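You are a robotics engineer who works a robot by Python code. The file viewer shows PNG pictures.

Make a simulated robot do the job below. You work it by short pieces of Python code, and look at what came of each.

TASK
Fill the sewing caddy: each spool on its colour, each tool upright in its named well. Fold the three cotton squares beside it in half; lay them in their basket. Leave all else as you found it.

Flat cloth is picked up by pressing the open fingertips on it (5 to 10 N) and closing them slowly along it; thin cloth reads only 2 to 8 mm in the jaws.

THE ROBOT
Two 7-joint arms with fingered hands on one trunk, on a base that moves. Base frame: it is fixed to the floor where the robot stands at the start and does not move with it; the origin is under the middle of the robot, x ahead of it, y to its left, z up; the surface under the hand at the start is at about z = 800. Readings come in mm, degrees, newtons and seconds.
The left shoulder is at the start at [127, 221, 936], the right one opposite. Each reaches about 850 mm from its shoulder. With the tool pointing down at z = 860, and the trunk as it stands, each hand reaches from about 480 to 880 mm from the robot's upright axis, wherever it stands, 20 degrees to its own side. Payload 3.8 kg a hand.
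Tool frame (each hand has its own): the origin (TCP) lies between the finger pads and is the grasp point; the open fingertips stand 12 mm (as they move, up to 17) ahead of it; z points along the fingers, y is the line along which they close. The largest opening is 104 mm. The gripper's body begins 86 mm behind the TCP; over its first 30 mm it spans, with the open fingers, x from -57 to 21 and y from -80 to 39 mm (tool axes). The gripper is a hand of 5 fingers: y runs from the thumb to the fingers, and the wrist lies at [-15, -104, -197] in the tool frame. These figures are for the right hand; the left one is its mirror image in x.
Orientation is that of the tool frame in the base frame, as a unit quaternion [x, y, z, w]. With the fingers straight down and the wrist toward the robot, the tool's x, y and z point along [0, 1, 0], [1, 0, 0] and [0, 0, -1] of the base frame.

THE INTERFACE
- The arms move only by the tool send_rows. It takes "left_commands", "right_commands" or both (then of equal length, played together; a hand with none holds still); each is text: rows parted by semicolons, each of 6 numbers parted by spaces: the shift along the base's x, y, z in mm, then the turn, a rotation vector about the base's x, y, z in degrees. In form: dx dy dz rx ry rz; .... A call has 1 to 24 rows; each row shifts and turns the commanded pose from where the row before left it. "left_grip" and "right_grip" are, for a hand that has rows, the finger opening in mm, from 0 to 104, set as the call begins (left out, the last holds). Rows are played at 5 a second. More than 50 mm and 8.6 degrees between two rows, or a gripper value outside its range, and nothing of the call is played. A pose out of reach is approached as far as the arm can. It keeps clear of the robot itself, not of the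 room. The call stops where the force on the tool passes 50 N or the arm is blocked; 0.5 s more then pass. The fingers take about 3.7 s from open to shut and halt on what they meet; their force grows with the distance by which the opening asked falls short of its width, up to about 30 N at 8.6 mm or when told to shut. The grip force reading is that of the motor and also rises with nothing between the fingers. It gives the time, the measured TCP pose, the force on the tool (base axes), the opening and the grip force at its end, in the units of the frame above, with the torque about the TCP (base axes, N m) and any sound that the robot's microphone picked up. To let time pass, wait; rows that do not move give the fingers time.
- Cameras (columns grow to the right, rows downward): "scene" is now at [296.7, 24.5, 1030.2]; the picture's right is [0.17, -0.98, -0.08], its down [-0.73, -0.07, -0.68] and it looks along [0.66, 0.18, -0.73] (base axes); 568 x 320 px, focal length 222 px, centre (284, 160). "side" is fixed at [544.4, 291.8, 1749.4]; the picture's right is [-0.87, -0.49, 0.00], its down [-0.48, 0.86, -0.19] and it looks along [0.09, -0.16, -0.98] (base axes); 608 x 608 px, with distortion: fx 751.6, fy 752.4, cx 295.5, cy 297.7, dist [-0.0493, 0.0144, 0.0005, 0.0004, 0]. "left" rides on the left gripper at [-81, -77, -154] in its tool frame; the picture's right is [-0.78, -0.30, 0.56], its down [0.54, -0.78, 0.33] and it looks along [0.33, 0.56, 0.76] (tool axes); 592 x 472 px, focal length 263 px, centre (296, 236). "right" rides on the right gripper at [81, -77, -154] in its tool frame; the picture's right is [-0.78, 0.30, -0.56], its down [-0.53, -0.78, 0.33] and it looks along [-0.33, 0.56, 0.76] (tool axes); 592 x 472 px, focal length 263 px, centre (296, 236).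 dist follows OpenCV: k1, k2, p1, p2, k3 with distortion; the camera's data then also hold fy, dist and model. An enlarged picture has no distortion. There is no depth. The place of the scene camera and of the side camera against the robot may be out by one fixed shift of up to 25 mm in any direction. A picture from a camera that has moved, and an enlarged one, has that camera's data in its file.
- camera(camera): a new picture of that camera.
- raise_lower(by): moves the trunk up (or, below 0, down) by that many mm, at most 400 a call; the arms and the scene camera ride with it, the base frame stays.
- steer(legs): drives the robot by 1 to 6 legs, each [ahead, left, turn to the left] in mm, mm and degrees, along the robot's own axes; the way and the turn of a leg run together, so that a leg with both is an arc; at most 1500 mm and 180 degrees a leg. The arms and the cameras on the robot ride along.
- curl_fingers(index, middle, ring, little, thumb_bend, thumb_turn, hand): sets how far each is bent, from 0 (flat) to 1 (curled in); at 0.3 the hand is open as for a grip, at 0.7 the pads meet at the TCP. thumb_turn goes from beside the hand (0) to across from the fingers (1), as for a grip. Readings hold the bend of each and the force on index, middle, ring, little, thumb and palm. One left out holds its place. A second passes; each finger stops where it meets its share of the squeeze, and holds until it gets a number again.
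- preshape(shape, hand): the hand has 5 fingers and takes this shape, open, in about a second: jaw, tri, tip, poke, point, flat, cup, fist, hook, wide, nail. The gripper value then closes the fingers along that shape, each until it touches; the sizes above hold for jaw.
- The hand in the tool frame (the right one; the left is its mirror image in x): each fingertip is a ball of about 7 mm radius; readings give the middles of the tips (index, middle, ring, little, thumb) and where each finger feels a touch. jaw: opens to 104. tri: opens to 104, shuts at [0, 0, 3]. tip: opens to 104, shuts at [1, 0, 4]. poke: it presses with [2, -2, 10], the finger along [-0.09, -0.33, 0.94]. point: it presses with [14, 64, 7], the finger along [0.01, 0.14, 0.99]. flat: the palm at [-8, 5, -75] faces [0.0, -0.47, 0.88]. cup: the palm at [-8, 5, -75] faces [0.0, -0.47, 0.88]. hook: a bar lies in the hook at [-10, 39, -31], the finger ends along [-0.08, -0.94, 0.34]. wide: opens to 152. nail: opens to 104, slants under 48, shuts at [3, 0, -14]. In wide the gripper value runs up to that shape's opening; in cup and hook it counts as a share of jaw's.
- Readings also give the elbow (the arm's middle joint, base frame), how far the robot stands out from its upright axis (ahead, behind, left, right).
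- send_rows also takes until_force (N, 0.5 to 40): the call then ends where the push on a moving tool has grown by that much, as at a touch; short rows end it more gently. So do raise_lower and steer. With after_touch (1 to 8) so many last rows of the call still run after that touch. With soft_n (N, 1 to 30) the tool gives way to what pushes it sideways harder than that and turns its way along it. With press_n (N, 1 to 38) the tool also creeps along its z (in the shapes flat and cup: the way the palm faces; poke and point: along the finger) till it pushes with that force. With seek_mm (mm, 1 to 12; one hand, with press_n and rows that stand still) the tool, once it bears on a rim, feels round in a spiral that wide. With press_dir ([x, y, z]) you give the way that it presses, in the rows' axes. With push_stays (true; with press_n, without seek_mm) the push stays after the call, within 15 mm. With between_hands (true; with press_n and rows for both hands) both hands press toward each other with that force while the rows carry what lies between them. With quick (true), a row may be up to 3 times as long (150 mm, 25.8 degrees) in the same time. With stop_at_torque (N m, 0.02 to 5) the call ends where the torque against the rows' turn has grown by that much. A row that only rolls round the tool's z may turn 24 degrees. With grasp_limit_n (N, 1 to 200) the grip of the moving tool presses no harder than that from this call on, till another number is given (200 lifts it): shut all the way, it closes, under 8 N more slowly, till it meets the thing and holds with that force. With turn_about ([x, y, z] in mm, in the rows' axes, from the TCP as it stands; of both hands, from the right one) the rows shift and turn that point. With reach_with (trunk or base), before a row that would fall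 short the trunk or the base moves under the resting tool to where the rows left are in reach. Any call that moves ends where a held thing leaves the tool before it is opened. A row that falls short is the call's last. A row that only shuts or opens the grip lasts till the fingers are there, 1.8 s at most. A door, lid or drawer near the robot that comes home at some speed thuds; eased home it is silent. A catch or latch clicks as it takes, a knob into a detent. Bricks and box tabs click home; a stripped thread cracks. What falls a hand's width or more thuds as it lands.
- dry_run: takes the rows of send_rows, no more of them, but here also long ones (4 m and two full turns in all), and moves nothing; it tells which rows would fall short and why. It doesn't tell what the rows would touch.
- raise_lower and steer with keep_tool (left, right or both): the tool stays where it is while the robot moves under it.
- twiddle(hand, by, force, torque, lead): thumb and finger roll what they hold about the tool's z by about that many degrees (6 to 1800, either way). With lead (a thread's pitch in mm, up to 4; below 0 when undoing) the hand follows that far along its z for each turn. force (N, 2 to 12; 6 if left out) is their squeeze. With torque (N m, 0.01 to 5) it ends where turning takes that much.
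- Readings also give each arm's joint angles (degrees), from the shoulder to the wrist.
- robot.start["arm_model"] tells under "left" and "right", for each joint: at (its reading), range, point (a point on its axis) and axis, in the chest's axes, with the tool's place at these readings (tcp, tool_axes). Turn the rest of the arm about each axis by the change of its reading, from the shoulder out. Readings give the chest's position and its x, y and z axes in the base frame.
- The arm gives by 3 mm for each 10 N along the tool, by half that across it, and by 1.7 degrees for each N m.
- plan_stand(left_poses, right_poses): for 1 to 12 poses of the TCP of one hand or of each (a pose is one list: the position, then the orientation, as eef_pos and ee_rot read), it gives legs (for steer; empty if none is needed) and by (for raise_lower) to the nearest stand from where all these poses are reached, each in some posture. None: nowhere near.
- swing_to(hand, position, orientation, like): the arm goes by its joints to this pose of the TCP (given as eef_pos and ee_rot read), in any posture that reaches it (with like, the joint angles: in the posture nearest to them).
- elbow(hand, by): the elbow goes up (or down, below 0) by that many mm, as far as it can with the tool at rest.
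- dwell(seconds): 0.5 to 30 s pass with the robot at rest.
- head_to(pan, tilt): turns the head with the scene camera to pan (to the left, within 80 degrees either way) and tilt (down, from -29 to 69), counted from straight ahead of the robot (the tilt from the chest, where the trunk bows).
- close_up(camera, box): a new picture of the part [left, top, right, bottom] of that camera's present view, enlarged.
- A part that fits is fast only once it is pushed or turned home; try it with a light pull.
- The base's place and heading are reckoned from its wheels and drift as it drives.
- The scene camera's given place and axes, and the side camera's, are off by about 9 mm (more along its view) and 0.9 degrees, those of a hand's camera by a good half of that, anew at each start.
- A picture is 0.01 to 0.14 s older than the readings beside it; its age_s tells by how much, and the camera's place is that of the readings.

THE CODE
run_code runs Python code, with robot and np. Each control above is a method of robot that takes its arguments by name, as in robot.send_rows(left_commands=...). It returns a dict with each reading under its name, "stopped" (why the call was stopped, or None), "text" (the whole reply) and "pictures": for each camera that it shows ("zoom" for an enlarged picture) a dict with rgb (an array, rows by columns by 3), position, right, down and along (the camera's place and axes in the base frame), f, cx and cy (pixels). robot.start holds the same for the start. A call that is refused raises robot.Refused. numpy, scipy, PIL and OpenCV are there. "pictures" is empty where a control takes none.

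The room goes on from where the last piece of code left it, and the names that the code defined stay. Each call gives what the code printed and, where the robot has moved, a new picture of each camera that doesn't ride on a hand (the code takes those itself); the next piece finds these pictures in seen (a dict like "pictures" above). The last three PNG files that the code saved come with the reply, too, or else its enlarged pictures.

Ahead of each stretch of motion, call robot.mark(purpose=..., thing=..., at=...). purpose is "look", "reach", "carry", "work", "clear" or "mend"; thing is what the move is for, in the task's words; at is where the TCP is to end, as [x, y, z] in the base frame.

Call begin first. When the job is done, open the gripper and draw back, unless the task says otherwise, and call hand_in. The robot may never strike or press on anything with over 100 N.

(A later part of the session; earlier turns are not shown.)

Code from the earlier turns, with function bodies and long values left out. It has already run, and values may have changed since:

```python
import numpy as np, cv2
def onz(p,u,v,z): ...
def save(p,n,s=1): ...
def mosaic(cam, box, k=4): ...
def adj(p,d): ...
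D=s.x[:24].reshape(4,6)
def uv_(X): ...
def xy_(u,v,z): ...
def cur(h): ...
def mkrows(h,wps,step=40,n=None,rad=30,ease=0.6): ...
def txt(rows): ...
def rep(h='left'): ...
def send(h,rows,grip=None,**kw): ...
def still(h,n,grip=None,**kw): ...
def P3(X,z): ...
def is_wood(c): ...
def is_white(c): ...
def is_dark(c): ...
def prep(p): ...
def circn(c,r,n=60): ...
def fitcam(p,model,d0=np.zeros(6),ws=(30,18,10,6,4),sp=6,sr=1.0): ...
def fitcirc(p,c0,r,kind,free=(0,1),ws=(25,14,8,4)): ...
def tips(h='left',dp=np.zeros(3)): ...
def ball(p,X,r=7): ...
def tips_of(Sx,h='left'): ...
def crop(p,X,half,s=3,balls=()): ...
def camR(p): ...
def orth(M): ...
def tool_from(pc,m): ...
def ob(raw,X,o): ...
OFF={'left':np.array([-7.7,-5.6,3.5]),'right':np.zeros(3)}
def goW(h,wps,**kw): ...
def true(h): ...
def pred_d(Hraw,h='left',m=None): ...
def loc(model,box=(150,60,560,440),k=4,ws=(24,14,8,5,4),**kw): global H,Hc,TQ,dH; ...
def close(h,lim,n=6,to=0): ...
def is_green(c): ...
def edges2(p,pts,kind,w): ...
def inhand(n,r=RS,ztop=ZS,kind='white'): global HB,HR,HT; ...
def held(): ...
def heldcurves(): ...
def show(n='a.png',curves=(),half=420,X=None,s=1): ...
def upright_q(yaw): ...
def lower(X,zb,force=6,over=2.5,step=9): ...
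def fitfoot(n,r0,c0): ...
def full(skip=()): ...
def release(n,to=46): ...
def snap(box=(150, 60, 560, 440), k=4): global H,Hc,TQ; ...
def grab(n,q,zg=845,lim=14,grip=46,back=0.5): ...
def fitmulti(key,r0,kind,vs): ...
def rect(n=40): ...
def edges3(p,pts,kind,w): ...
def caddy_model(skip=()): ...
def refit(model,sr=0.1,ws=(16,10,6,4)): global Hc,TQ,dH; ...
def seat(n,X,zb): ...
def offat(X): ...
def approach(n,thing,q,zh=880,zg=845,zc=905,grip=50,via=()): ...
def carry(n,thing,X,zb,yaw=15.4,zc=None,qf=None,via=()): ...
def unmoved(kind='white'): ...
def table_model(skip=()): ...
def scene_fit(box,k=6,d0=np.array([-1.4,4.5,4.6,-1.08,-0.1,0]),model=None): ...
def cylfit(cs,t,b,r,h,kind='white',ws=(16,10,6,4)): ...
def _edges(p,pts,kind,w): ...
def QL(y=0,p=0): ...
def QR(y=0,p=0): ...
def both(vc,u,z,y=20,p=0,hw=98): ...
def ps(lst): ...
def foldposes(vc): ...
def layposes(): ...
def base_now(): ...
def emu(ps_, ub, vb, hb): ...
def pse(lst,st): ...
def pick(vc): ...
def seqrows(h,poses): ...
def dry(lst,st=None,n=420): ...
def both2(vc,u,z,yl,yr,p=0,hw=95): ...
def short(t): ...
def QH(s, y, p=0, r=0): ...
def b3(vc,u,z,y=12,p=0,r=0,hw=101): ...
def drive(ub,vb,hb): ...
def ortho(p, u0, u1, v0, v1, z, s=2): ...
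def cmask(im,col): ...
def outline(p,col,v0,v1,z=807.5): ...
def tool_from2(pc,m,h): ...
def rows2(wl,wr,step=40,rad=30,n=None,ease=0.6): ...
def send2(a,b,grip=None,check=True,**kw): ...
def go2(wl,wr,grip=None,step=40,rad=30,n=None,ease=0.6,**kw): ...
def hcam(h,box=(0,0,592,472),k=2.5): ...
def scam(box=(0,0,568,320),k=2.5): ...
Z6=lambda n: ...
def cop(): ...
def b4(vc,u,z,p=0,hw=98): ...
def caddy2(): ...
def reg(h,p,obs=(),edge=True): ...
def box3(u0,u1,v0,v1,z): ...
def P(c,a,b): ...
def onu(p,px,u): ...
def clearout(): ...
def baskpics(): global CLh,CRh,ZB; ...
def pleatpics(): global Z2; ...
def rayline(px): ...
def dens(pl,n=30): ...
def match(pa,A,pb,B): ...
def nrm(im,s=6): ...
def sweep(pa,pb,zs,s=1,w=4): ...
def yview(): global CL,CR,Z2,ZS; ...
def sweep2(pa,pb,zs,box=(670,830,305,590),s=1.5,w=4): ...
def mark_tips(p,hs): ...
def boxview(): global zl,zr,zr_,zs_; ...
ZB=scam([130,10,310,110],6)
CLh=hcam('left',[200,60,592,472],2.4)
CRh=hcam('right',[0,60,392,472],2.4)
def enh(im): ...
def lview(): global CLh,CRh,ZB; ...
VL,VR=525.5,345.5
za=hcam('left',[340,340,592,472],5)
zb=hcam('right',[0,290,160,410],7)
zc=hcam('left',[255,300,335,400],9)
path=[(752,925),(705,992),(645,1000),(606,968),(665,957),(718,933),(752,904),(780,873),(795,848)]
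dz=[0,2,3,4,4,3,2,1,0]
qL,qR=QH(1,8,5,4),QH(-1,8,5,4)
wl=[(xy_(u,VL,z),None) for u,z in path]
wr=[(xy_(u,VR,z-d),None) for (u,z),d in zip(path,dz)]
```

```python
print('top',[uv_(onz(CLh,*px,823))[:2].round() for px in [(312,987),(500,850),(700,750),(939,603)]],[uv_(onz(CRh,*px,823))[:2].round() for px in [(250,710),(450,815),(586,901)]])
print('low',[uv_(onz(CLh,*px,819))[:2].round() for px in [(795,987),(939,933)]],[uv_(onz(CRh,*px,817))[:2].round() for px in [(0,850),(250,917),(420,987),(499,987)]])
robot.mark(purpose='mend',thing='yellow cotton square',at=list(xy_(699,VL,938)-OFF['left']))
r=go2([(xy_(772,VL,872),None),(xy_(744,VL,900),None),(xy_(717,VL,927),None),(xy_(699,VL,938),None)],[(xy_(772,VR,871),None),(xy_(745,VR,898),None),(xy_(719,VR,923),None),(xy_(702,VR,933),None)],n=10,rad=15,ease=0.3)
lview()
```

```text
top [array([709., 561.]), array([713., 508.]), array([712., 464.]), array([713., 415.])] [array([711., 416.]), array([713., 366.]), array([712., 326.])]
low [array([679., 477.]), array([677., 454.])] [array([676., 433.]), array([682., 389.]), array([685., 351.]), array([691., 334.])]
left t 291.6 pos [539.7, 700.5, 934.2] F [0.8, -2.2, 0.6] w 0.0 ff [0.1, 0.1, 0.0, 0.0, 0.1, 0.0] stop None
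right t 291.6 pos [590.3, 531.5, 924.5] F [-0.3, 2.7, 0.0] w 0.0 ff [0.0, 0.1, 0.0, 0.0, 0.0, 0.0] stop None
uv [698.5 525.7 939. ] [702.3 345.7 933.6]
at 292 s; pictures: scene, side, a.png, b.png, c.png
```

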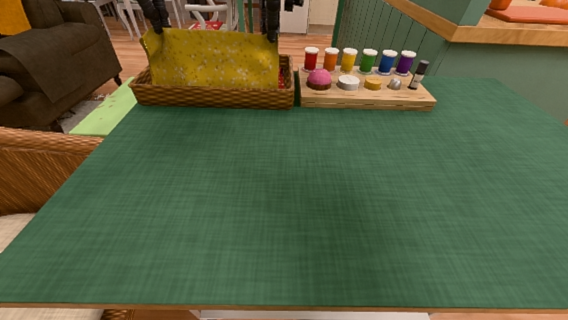

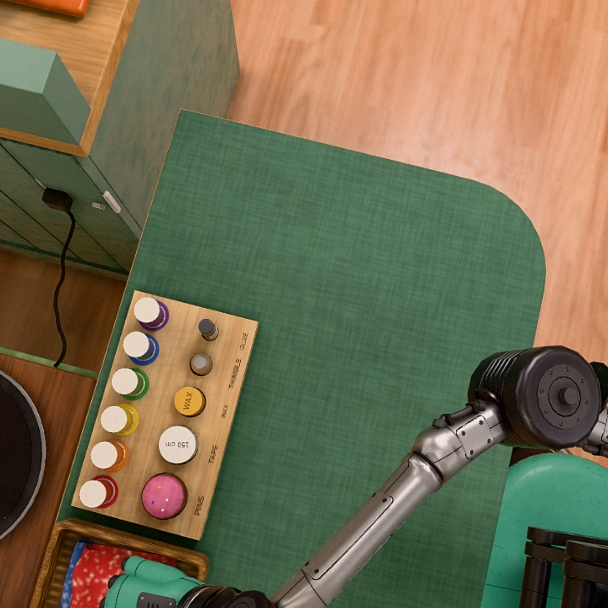

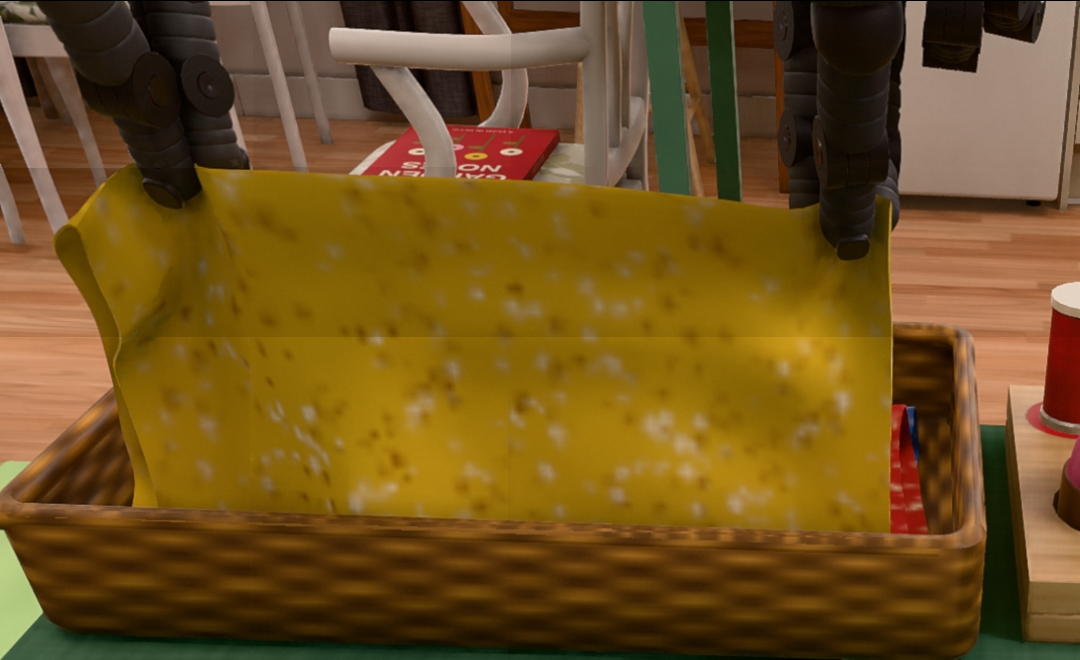

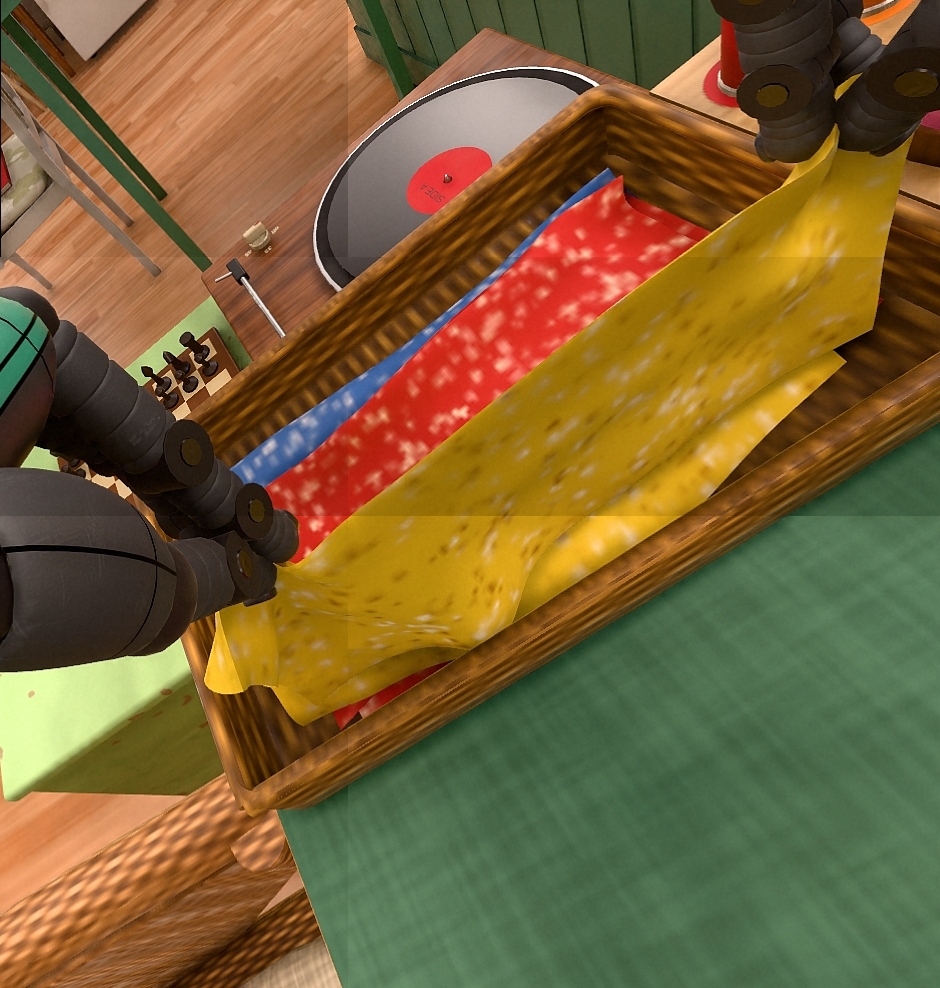

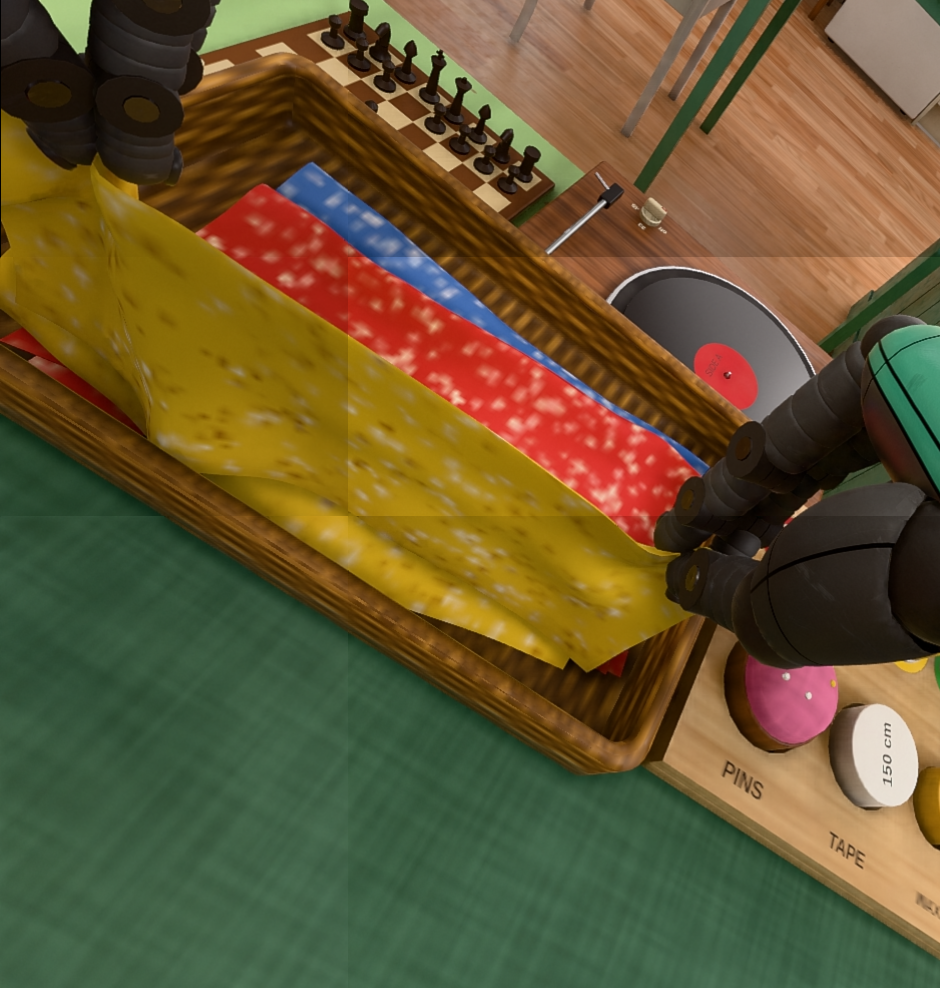

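```python
robot.mark(purpose='carry',thing='yellow cotton square',at=list(xy_(778,VL,848)-OFF['left']))
r=go2([(xy_(702,VL,925),None),(xy_(734,VL,904),None),(xy_(764,VL,873),None),(xy_(778,VL,848),None)],[(xy_(703,VR,920),None),(xy_(733,VR,900),None),(xy_(759,VR,872),None),(xy_(773,VR,848),None)],n=12,rad=10,ease=0.3)
lview()
```

```text
left t 295.1 pos [616.3, 721.4, 842.5] F [0.4, -1.9, 0.8] w 0.0 ff [0.1, 0.1, 0.0, 0.1, 0.0, 0.0] stop None
right t 295.1 pos [658.1, 549.9, 838.5] F [-0.6, 2.0, 0.0] w 0.0 ff [0.0, 0.0, 0.1, 0.0, 0.0, 0.1] stop None
uv [777.9 525.5 847.3] [772.6 345.4 847.6]
at 295 s; pictures: scene, side, a.png, b.png, c.png
```

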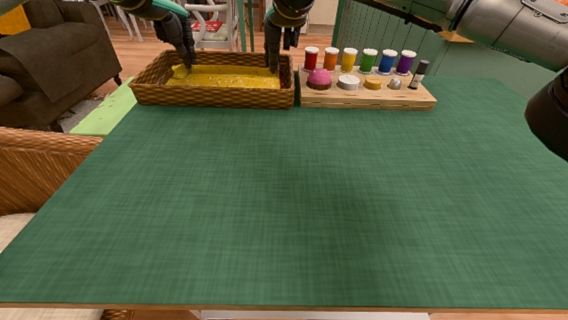

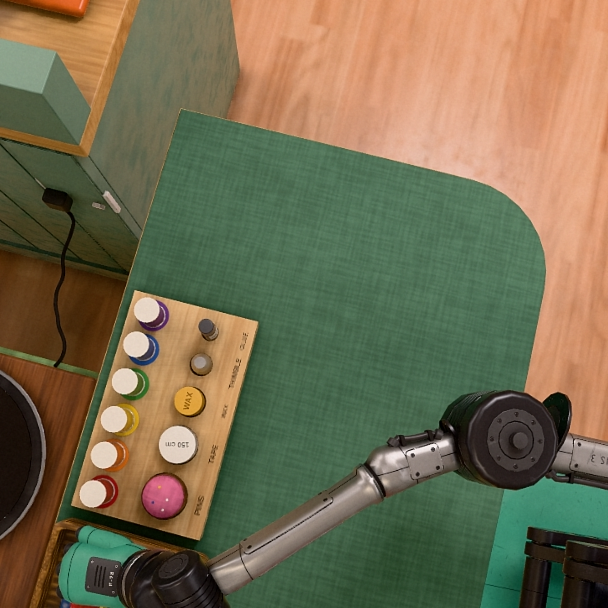

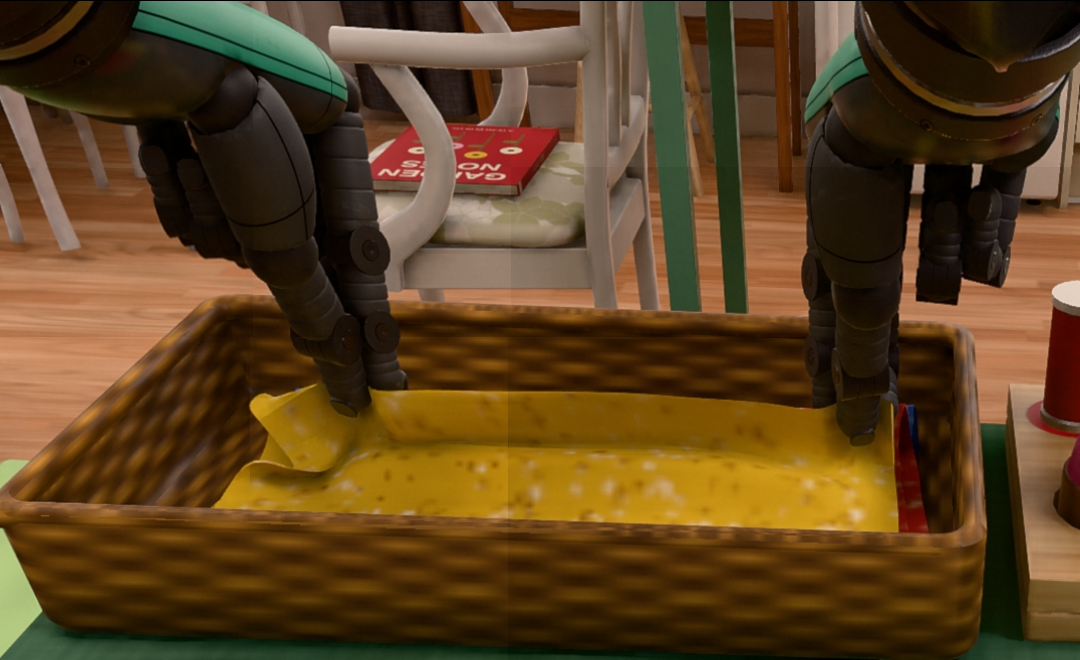

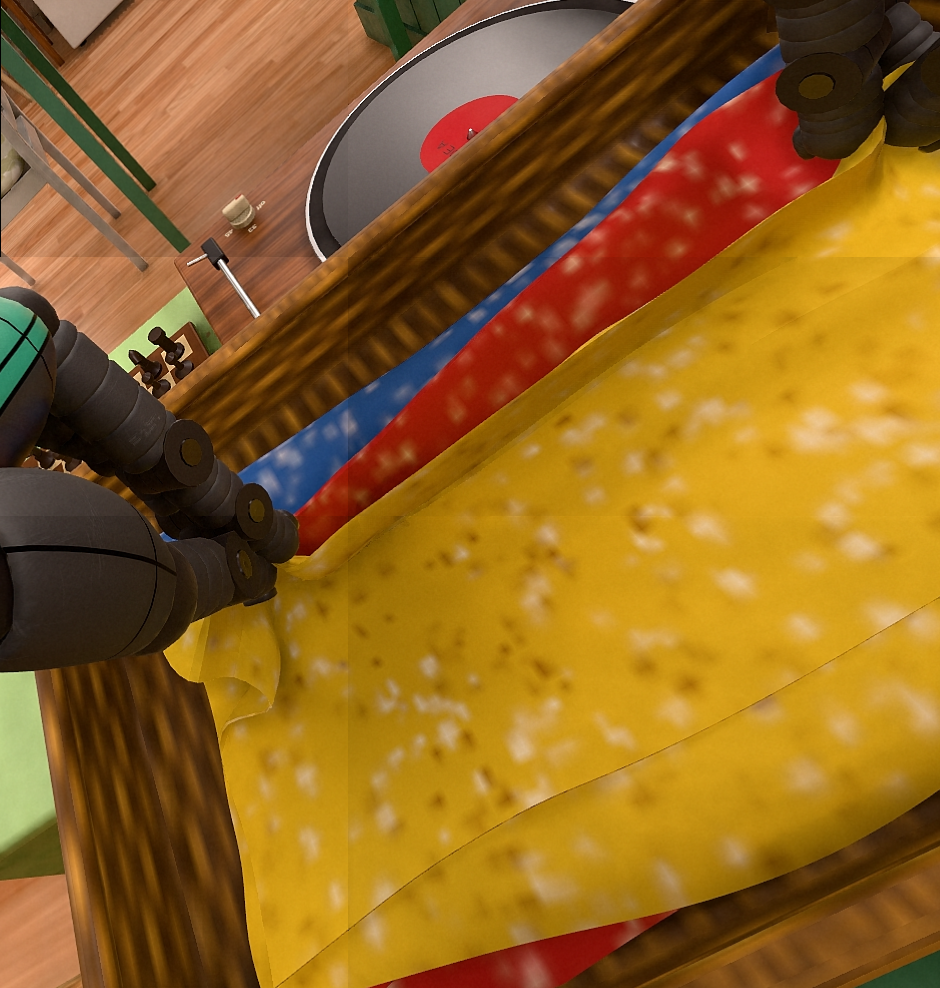

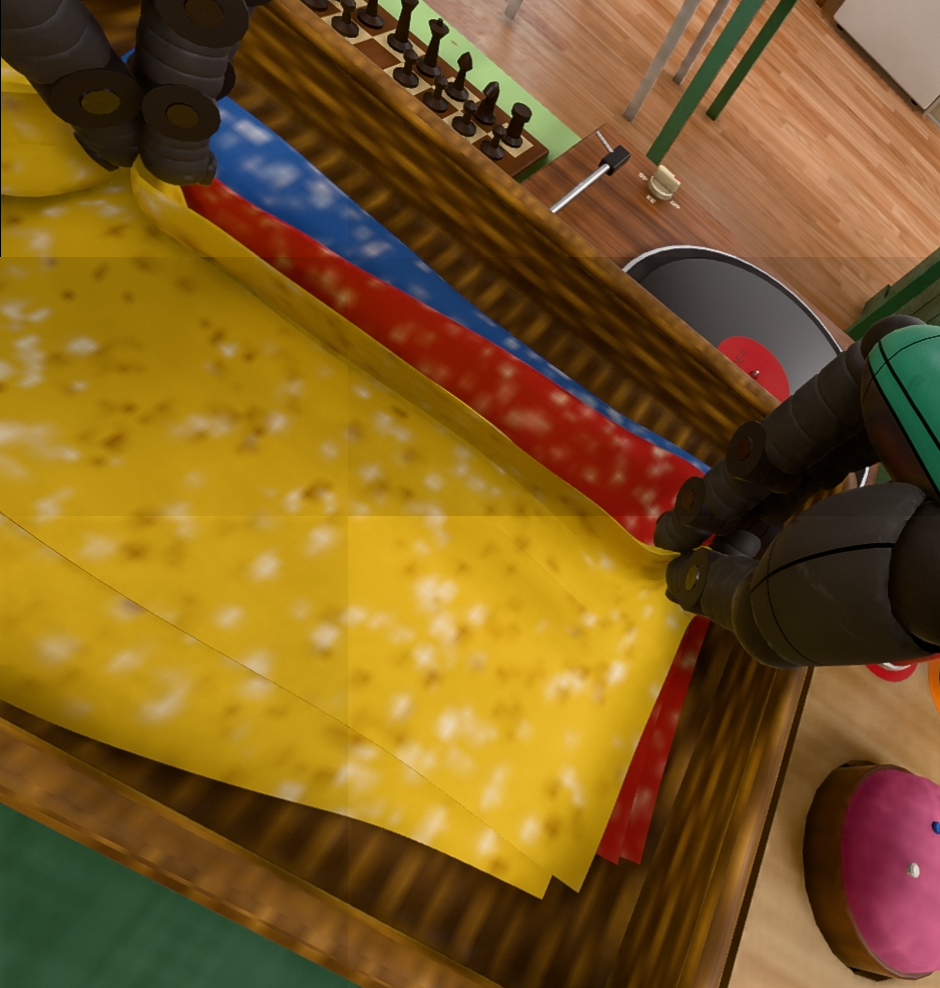

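```python
r=go2([(xy_(786,VL,843),None)],[(xy_(781,VR,843),None)],n=2,ease=0.1)
robot.mark(purpose='clear',thing='yellow cotton square',at=list(xy_(770,532,915)-OFF['left']))
send2(Z6(1),Z6(1),grip=18,check=False)
r=go2([(xy_(800,VL,850),None),(xy_(796,VL+2,880),None),(xy_(770,532,915),None)],[(xy_(797,VR,850),None),(xy_(793,VR,880),None),(xy_(770,346,915),None)],n=6,ease=0.2,rad=10)
lview()
```

```text
left t 295.8 pos [624.0, 723.7, 838.6] F [0.8, -1.6, 0.8] w 0.0 ff [0.0, 0.0, 0.1, 0.0, 0.0, 0.0] stop None
right t 295.8 pos [666.0, 552.7, 833.5] F [-0.6, 2.1, 0.0] w 0.0 ff [0.0, 0.0, 0.0, 0.0, 0.0, 0.1] stop None
uv [785.9 525.7 843.4] [781.  346.  842.6]
left t 297.2 pos [623.8, 724.1, 838.7] F [0.3, 0.3, 0.7] w 20.2 ff [0.0, 0.1, 0.1, 0.0, 0.0, 0.1] stop None
right t 297.2 pos [666.2, 551.7, 833.5] F [0.0, 0.2, -0.1] w 17.6 ff [0.0, 0.0, 0.1, 0.0, 0.0, 0.0] stop None
uv [785.9 526.1 843.5] [780.9 345.  842.6]
left t 298.8 pos [607.4, 725.8, 910.3] F [0.1, 0.5, 1.1] w 19.8 ff [0.0, 0.0, 0.0, 0.0, 0.1, 0.0] stop None
right t 298.8 pos [655.7, 549.6, 906.1] F [0.3, 0.0, 0.0] w 17.4 ff [0.1, 0.1, 0.0, 0.0, 0.0, 0.0] stop None
uv [770.5 532.1 915.1] [770.2 345.8 915.2]
at 299 s; pictures: scene, side, a.png, b.png, c.png
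```

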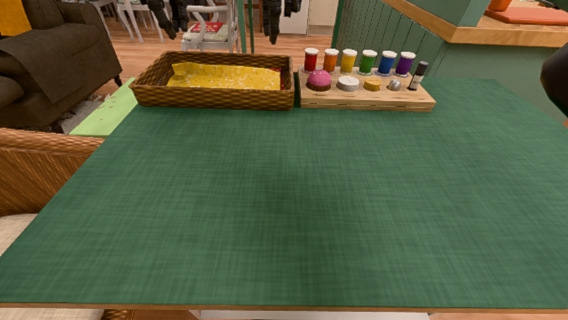

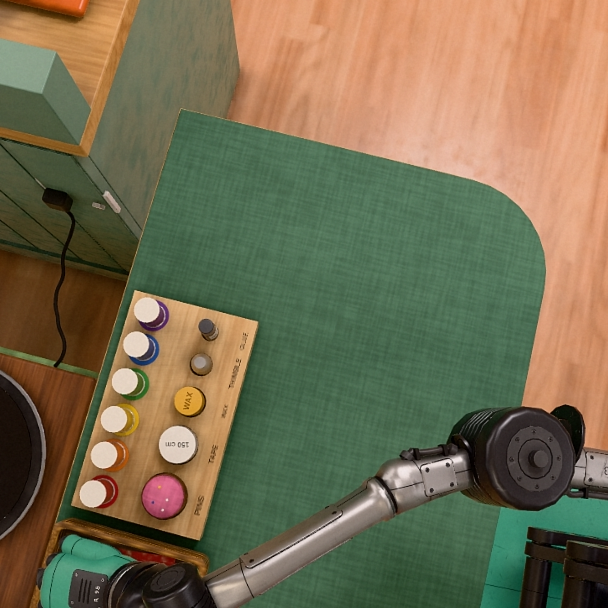

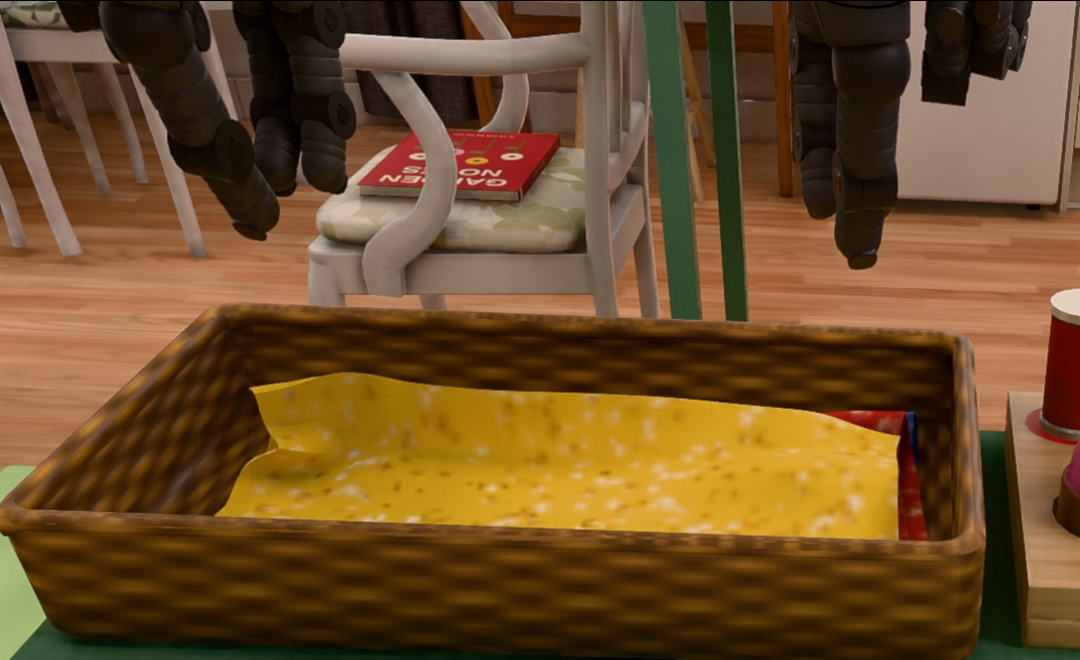

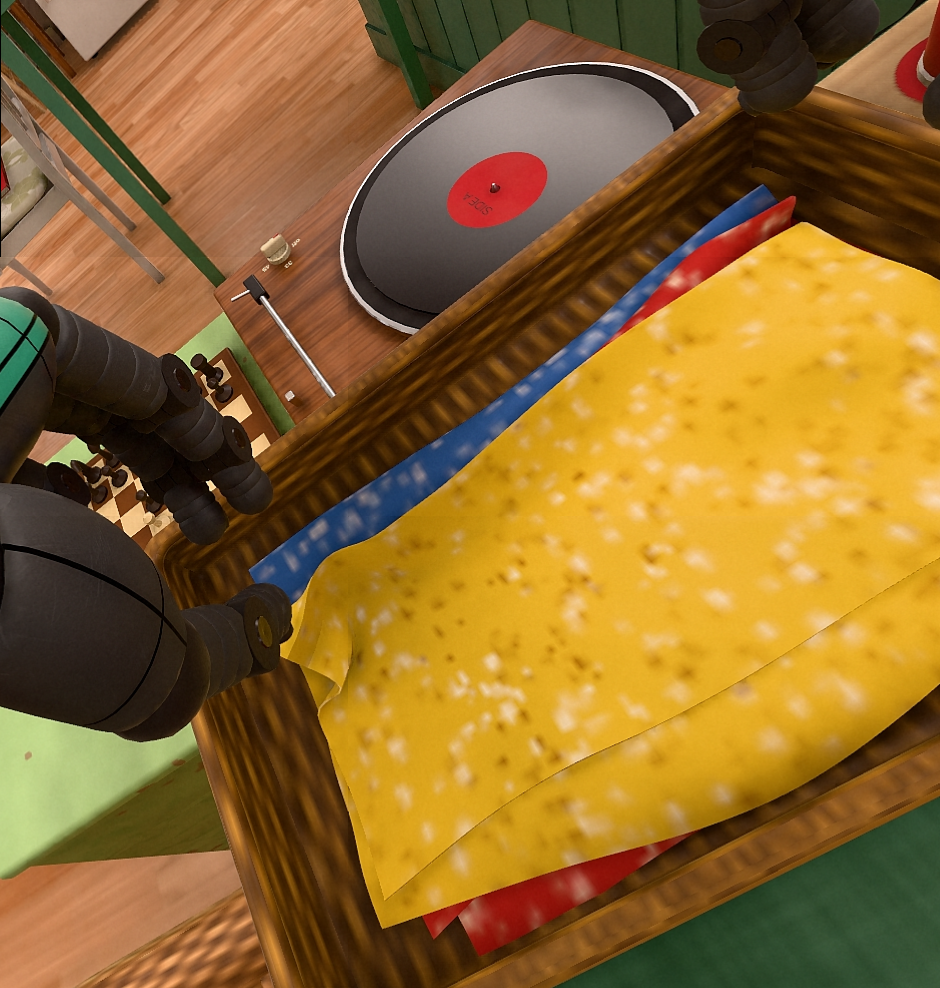

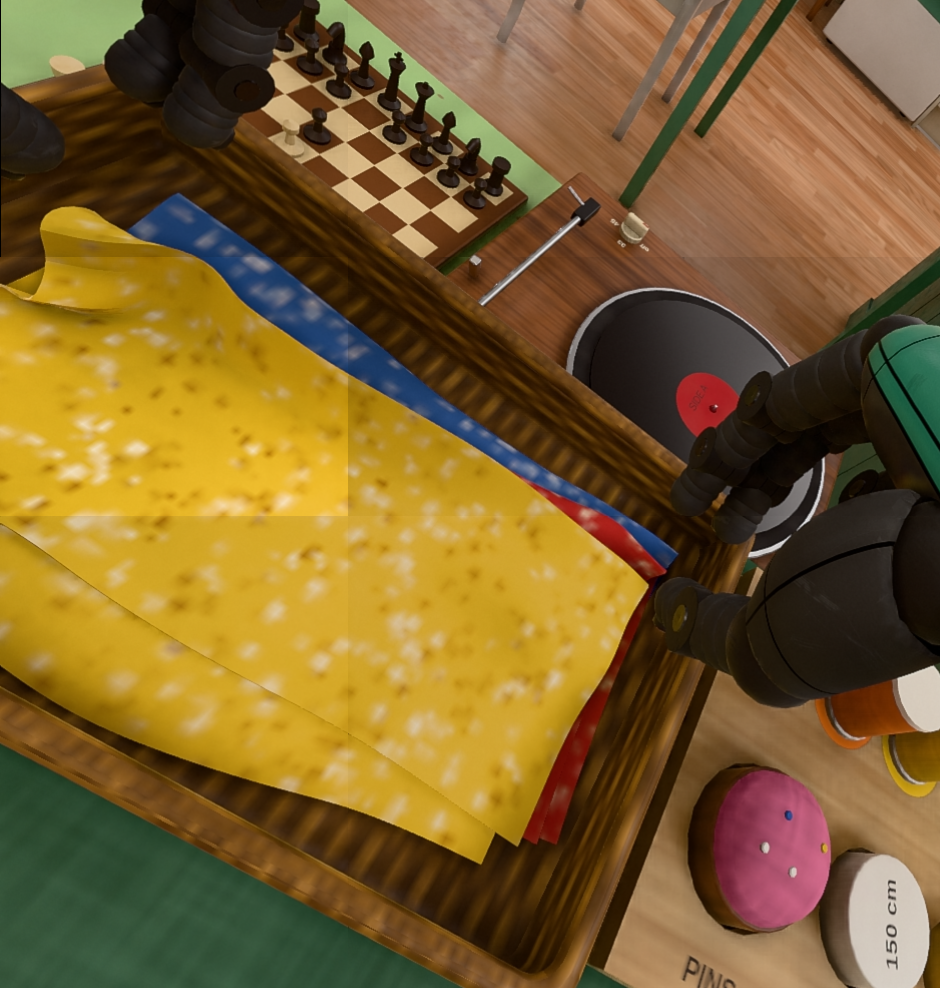

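```python
print('left corners',uv_(onz(CLh,386,900,822)),uv_(onz(CLh,383,927,820)),'right',uv_(onz(CRh,518,847,821)),uv_(onz(CRh,483,863,818)))
print('mid',uv_(onz(CLh,750,675,823)),uv_(onz(CLh,800,780,818)))
fS=[(251,387),(300,380),(350,373),(430,385),(550,392),(680,399),(800,410),(898,436)]
fL=[(282,654),(300,600),(335,550),(390,525),(470,460),(550,392),(640,320),(730,265),(803,222)]
print(match(ZB,fS,CLh,fL))
fR=[(42,225),(70,206),(100,213),(140,238),(200,260),(250,308),(340,370),(450,433),(540,495),(648,585)]
print(match(ZB,fS,CRh,fR))
zs_=scam([160,52,215,90],16); save(zs_,'a.png'); zl=hcam('left',[295,260,385,380],8); save(zl,'b.png'); zr=hcam('right',[0,125,130,225],8); save(zr,'c.png')
```

```text
left corners [696.5 570.9 822. ] [691.2 576.3 820. ] right [696.2 326.  821. ] [688.2 333.2 818. ]
mid [699.5 445.1 823. ] [675.9 453.9 818. ]
[[771.2 560.7 843.4   0.4]
 [783.  548.  841.8   0. ]
 [790.3 531.8 842.1   0.1]
 [790.7 503.3 838.6   0. ]
 [794.4 459.5 836.2   0.2]
 [799.8 411.5 833.2   0.3]
 [800.5 365.7 830.4   0.2]
 [801.9 327.7 821.    0.1]]
[[781.6 566.2 839.1   0. ]
 [784.3 548.6 841.2   0. ]
 [790.3 531.8 842.    0.1]
 [788.  502.3 839.7   0.1]
 [792.  458.9 837.1   0.2]
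 [797.7 411.4 834.    0. ]
 [798.2 366.1 831.1   0.5]
 [800.3 327.8 821.6   0. ]]
at 299 s; pictures: a.png, b.png, c.png
```

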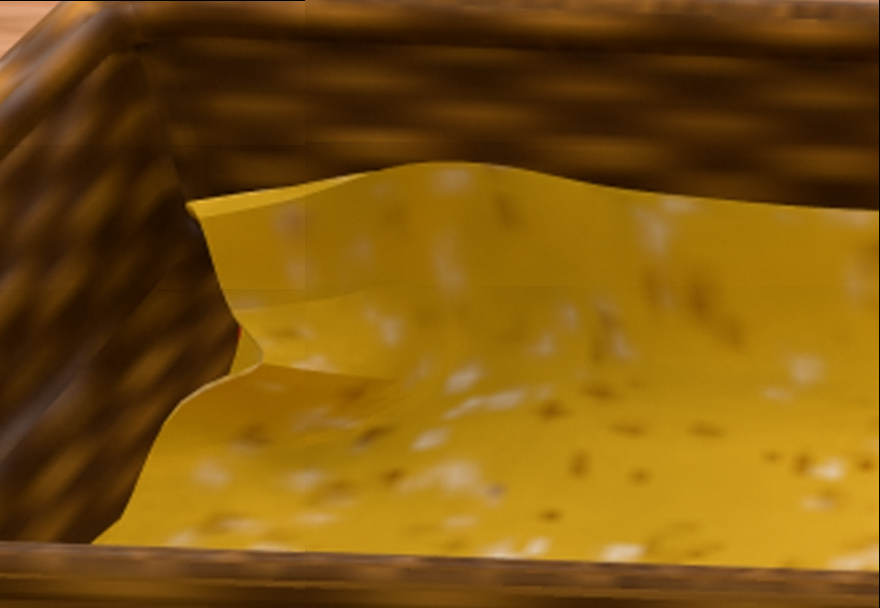

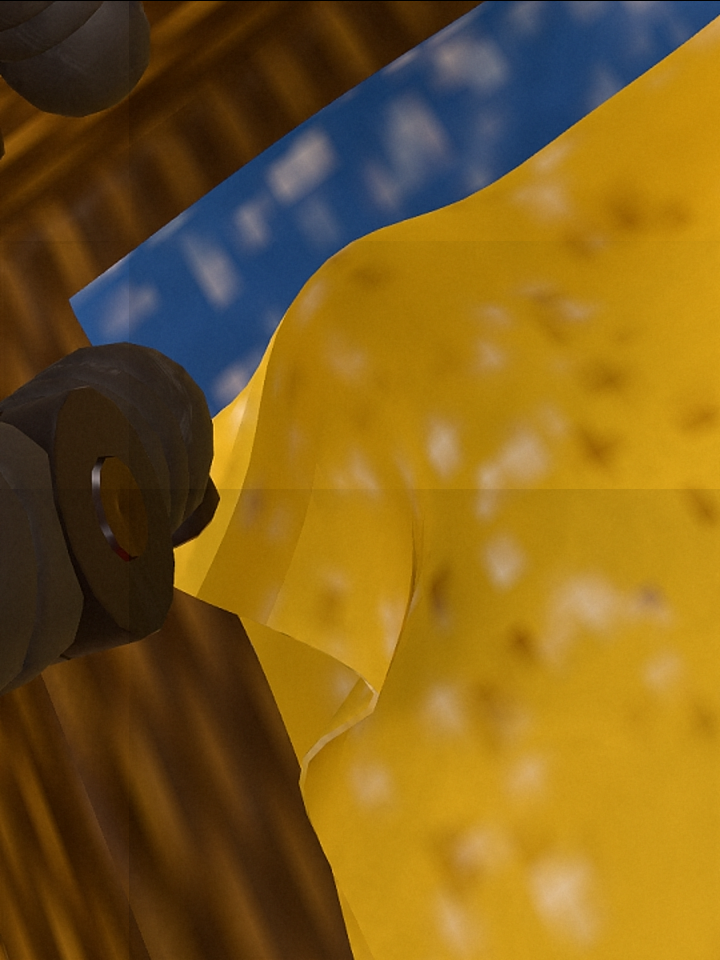

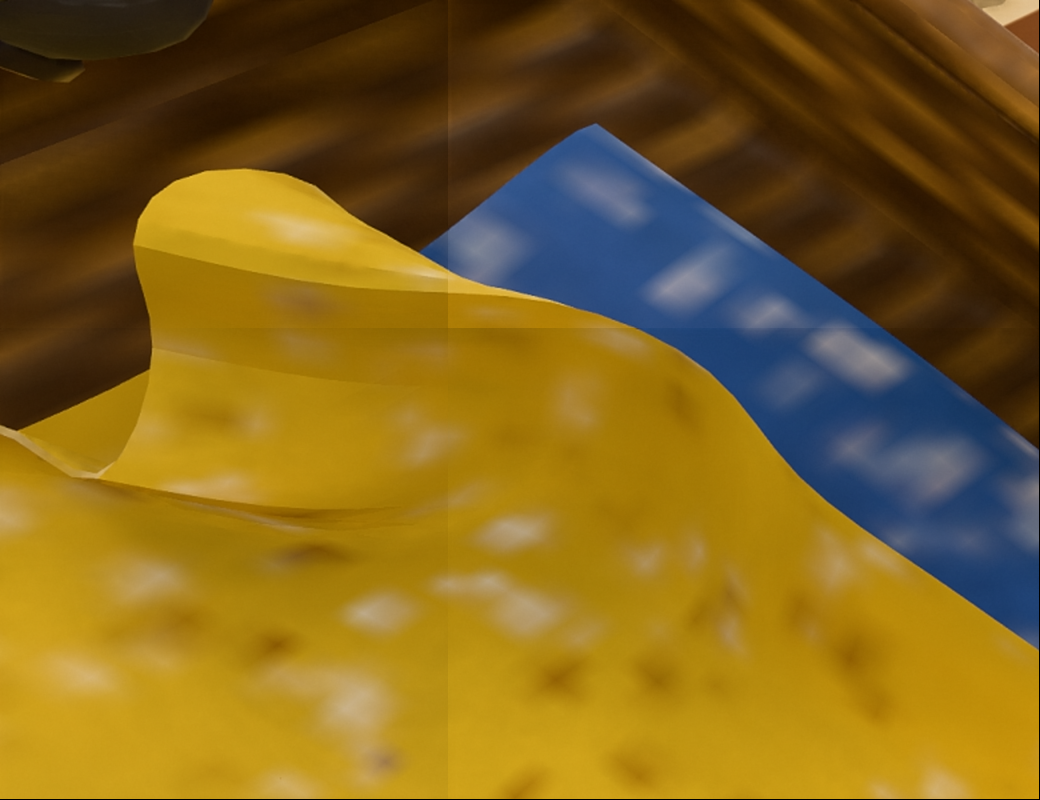

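```python
robot.mark(purpose='work',thing='yellow cotton square',at=list(xy_(790,543,840)-OFF['left']))
wp=[(xy_(746,543,862),None),(xy_(746,543,841),None),(xy_(790,543,840),None),(xy_(794,543,868),None),(xy_(768,534,915),None)]
a=mkrows('left',[(np.array(p)-OFF['left'],q) for p,q in wp],40,17,8,0.3)
print(robot.dry_run(left_commands=txt(a))['text'][:80])
r=send('left',a)
lview()
```

```text
every row is in reach
left fingertips at the last pose, as now bent (base frame)
left t 302.5 pos [604.5, 726.8, 909.9] F [0.2, 0.0, 0.8] w 19.8 ff [0.0, 0.0, 0.0, 0.0, 0.0, 0.0] stop None
at 303 s; pictures: scene, side, a.png, b.png, c.png
```

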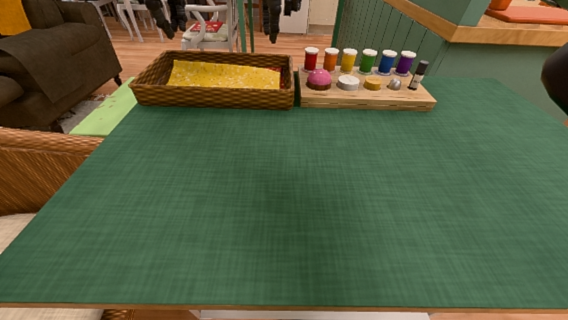

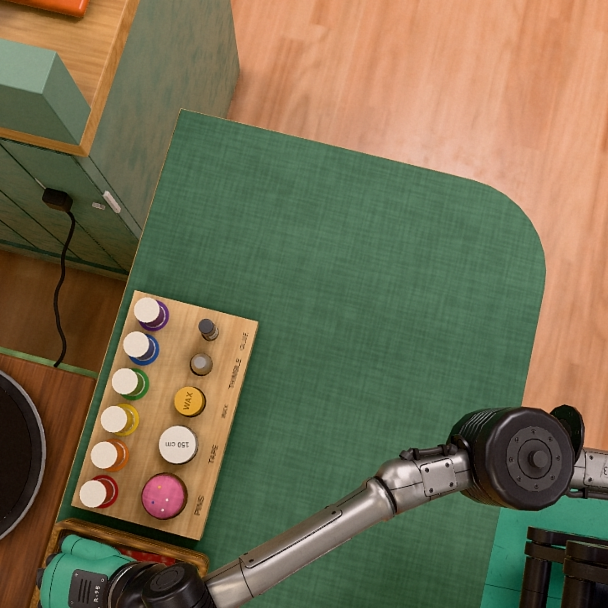

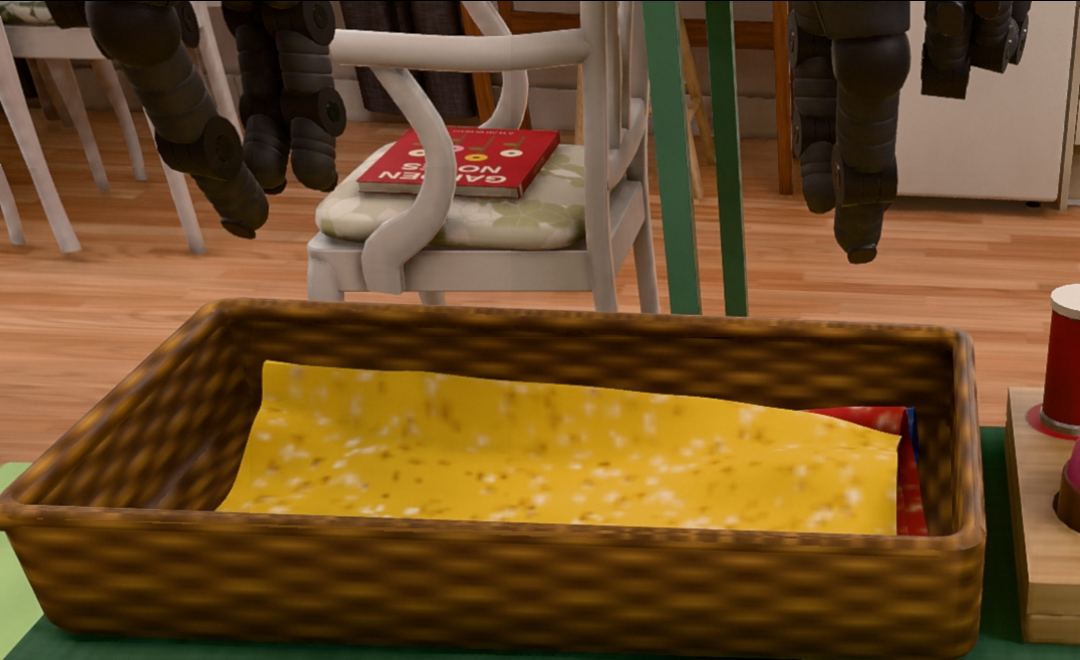

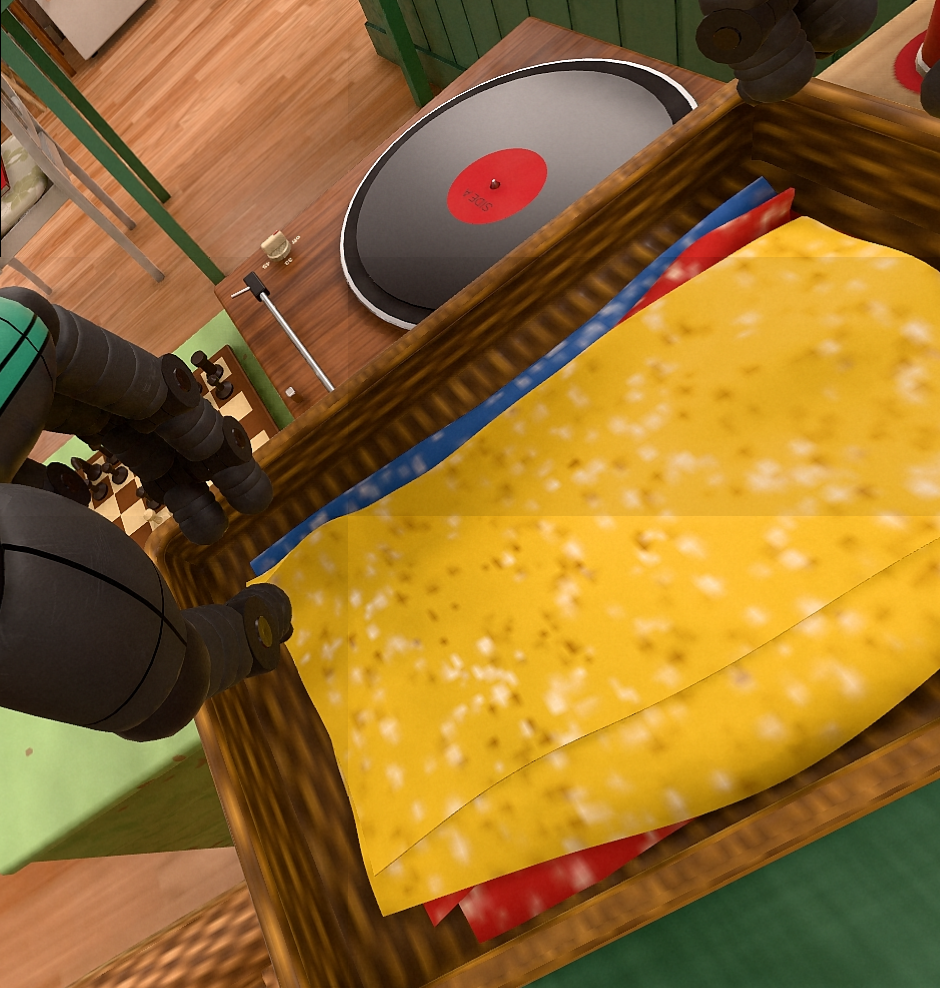

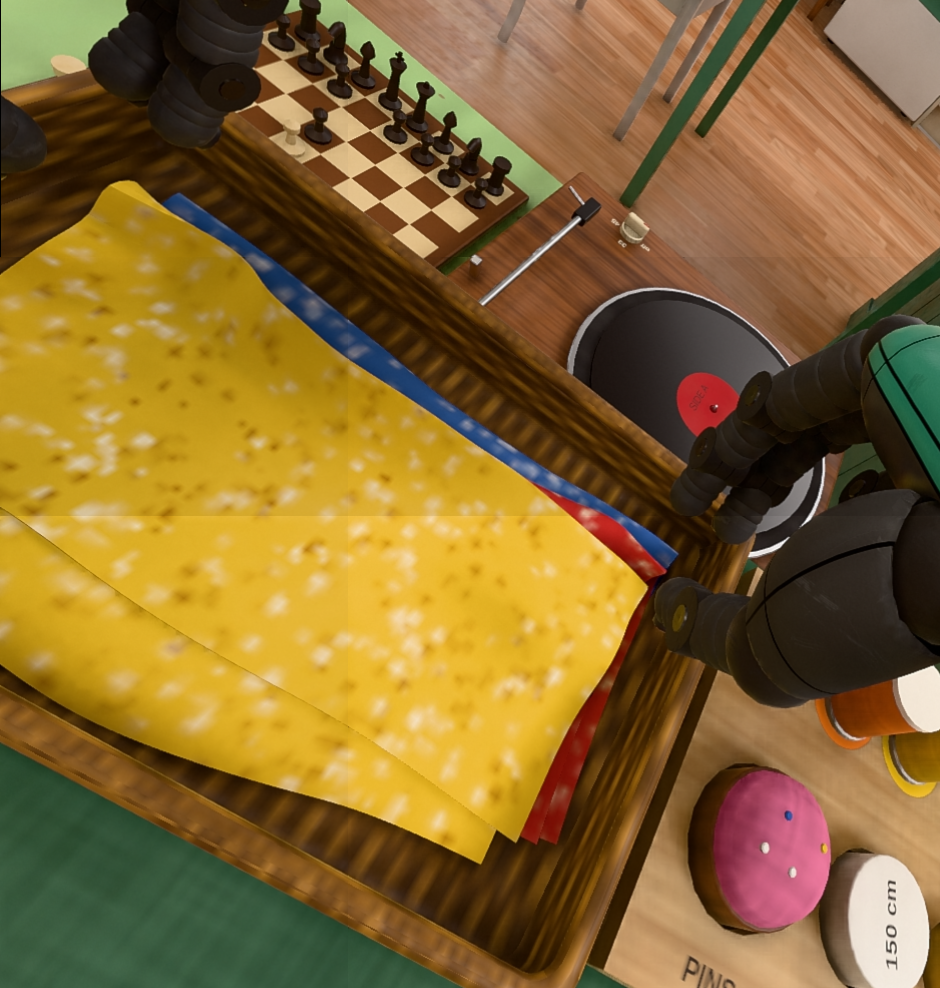

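```python
robot.mark(purpose='clear',thing='basket and sewing caddy',at=list(xy_(520,530,1010)-OFF['left']))
r=go2([(xy_(700,534,965),None),(xy_(520,530,1010),QH(1,8,5,4))],[(xy_(700,325,965),None),(xy_(520,150,1010),QH(-1,8,5,4))],grip=100,rad=60,step=40)
ZB=scam([120,25,450,120],4); save(ZB,'a.png')
ZS=adj(mosaic('side',(20,270,280,608),3.4),D[0]); save(ZS,'b.png')
save(np.hstack([hcam('left',[200,0,592,400],1.8)['rgb'],hcam('right',[0,0,392,400],1.8)['rgb']]),'c.png')
```

```text
left t 305.3 pos [366.1, 656.9, 1005.4] F [0.5, 0.4, 0.5] w 94.8 ff [0.0, 0.1, 0.0, 0.0, 0.0, 0.0] stop None
right t 305.3 pos [466.4, 294.5, 1001.1] F [0.2, 0.1, -0.3] w 96.6 ff [0.1, 0.1, 0.1, 0.0, 0.0, 0.0] stop None
uv [ 519.6  529.8 1010.2] [ 520.   150.1 1010.2]
at 305 s; pictures: scene, side, a.png, b.png, c.png
```

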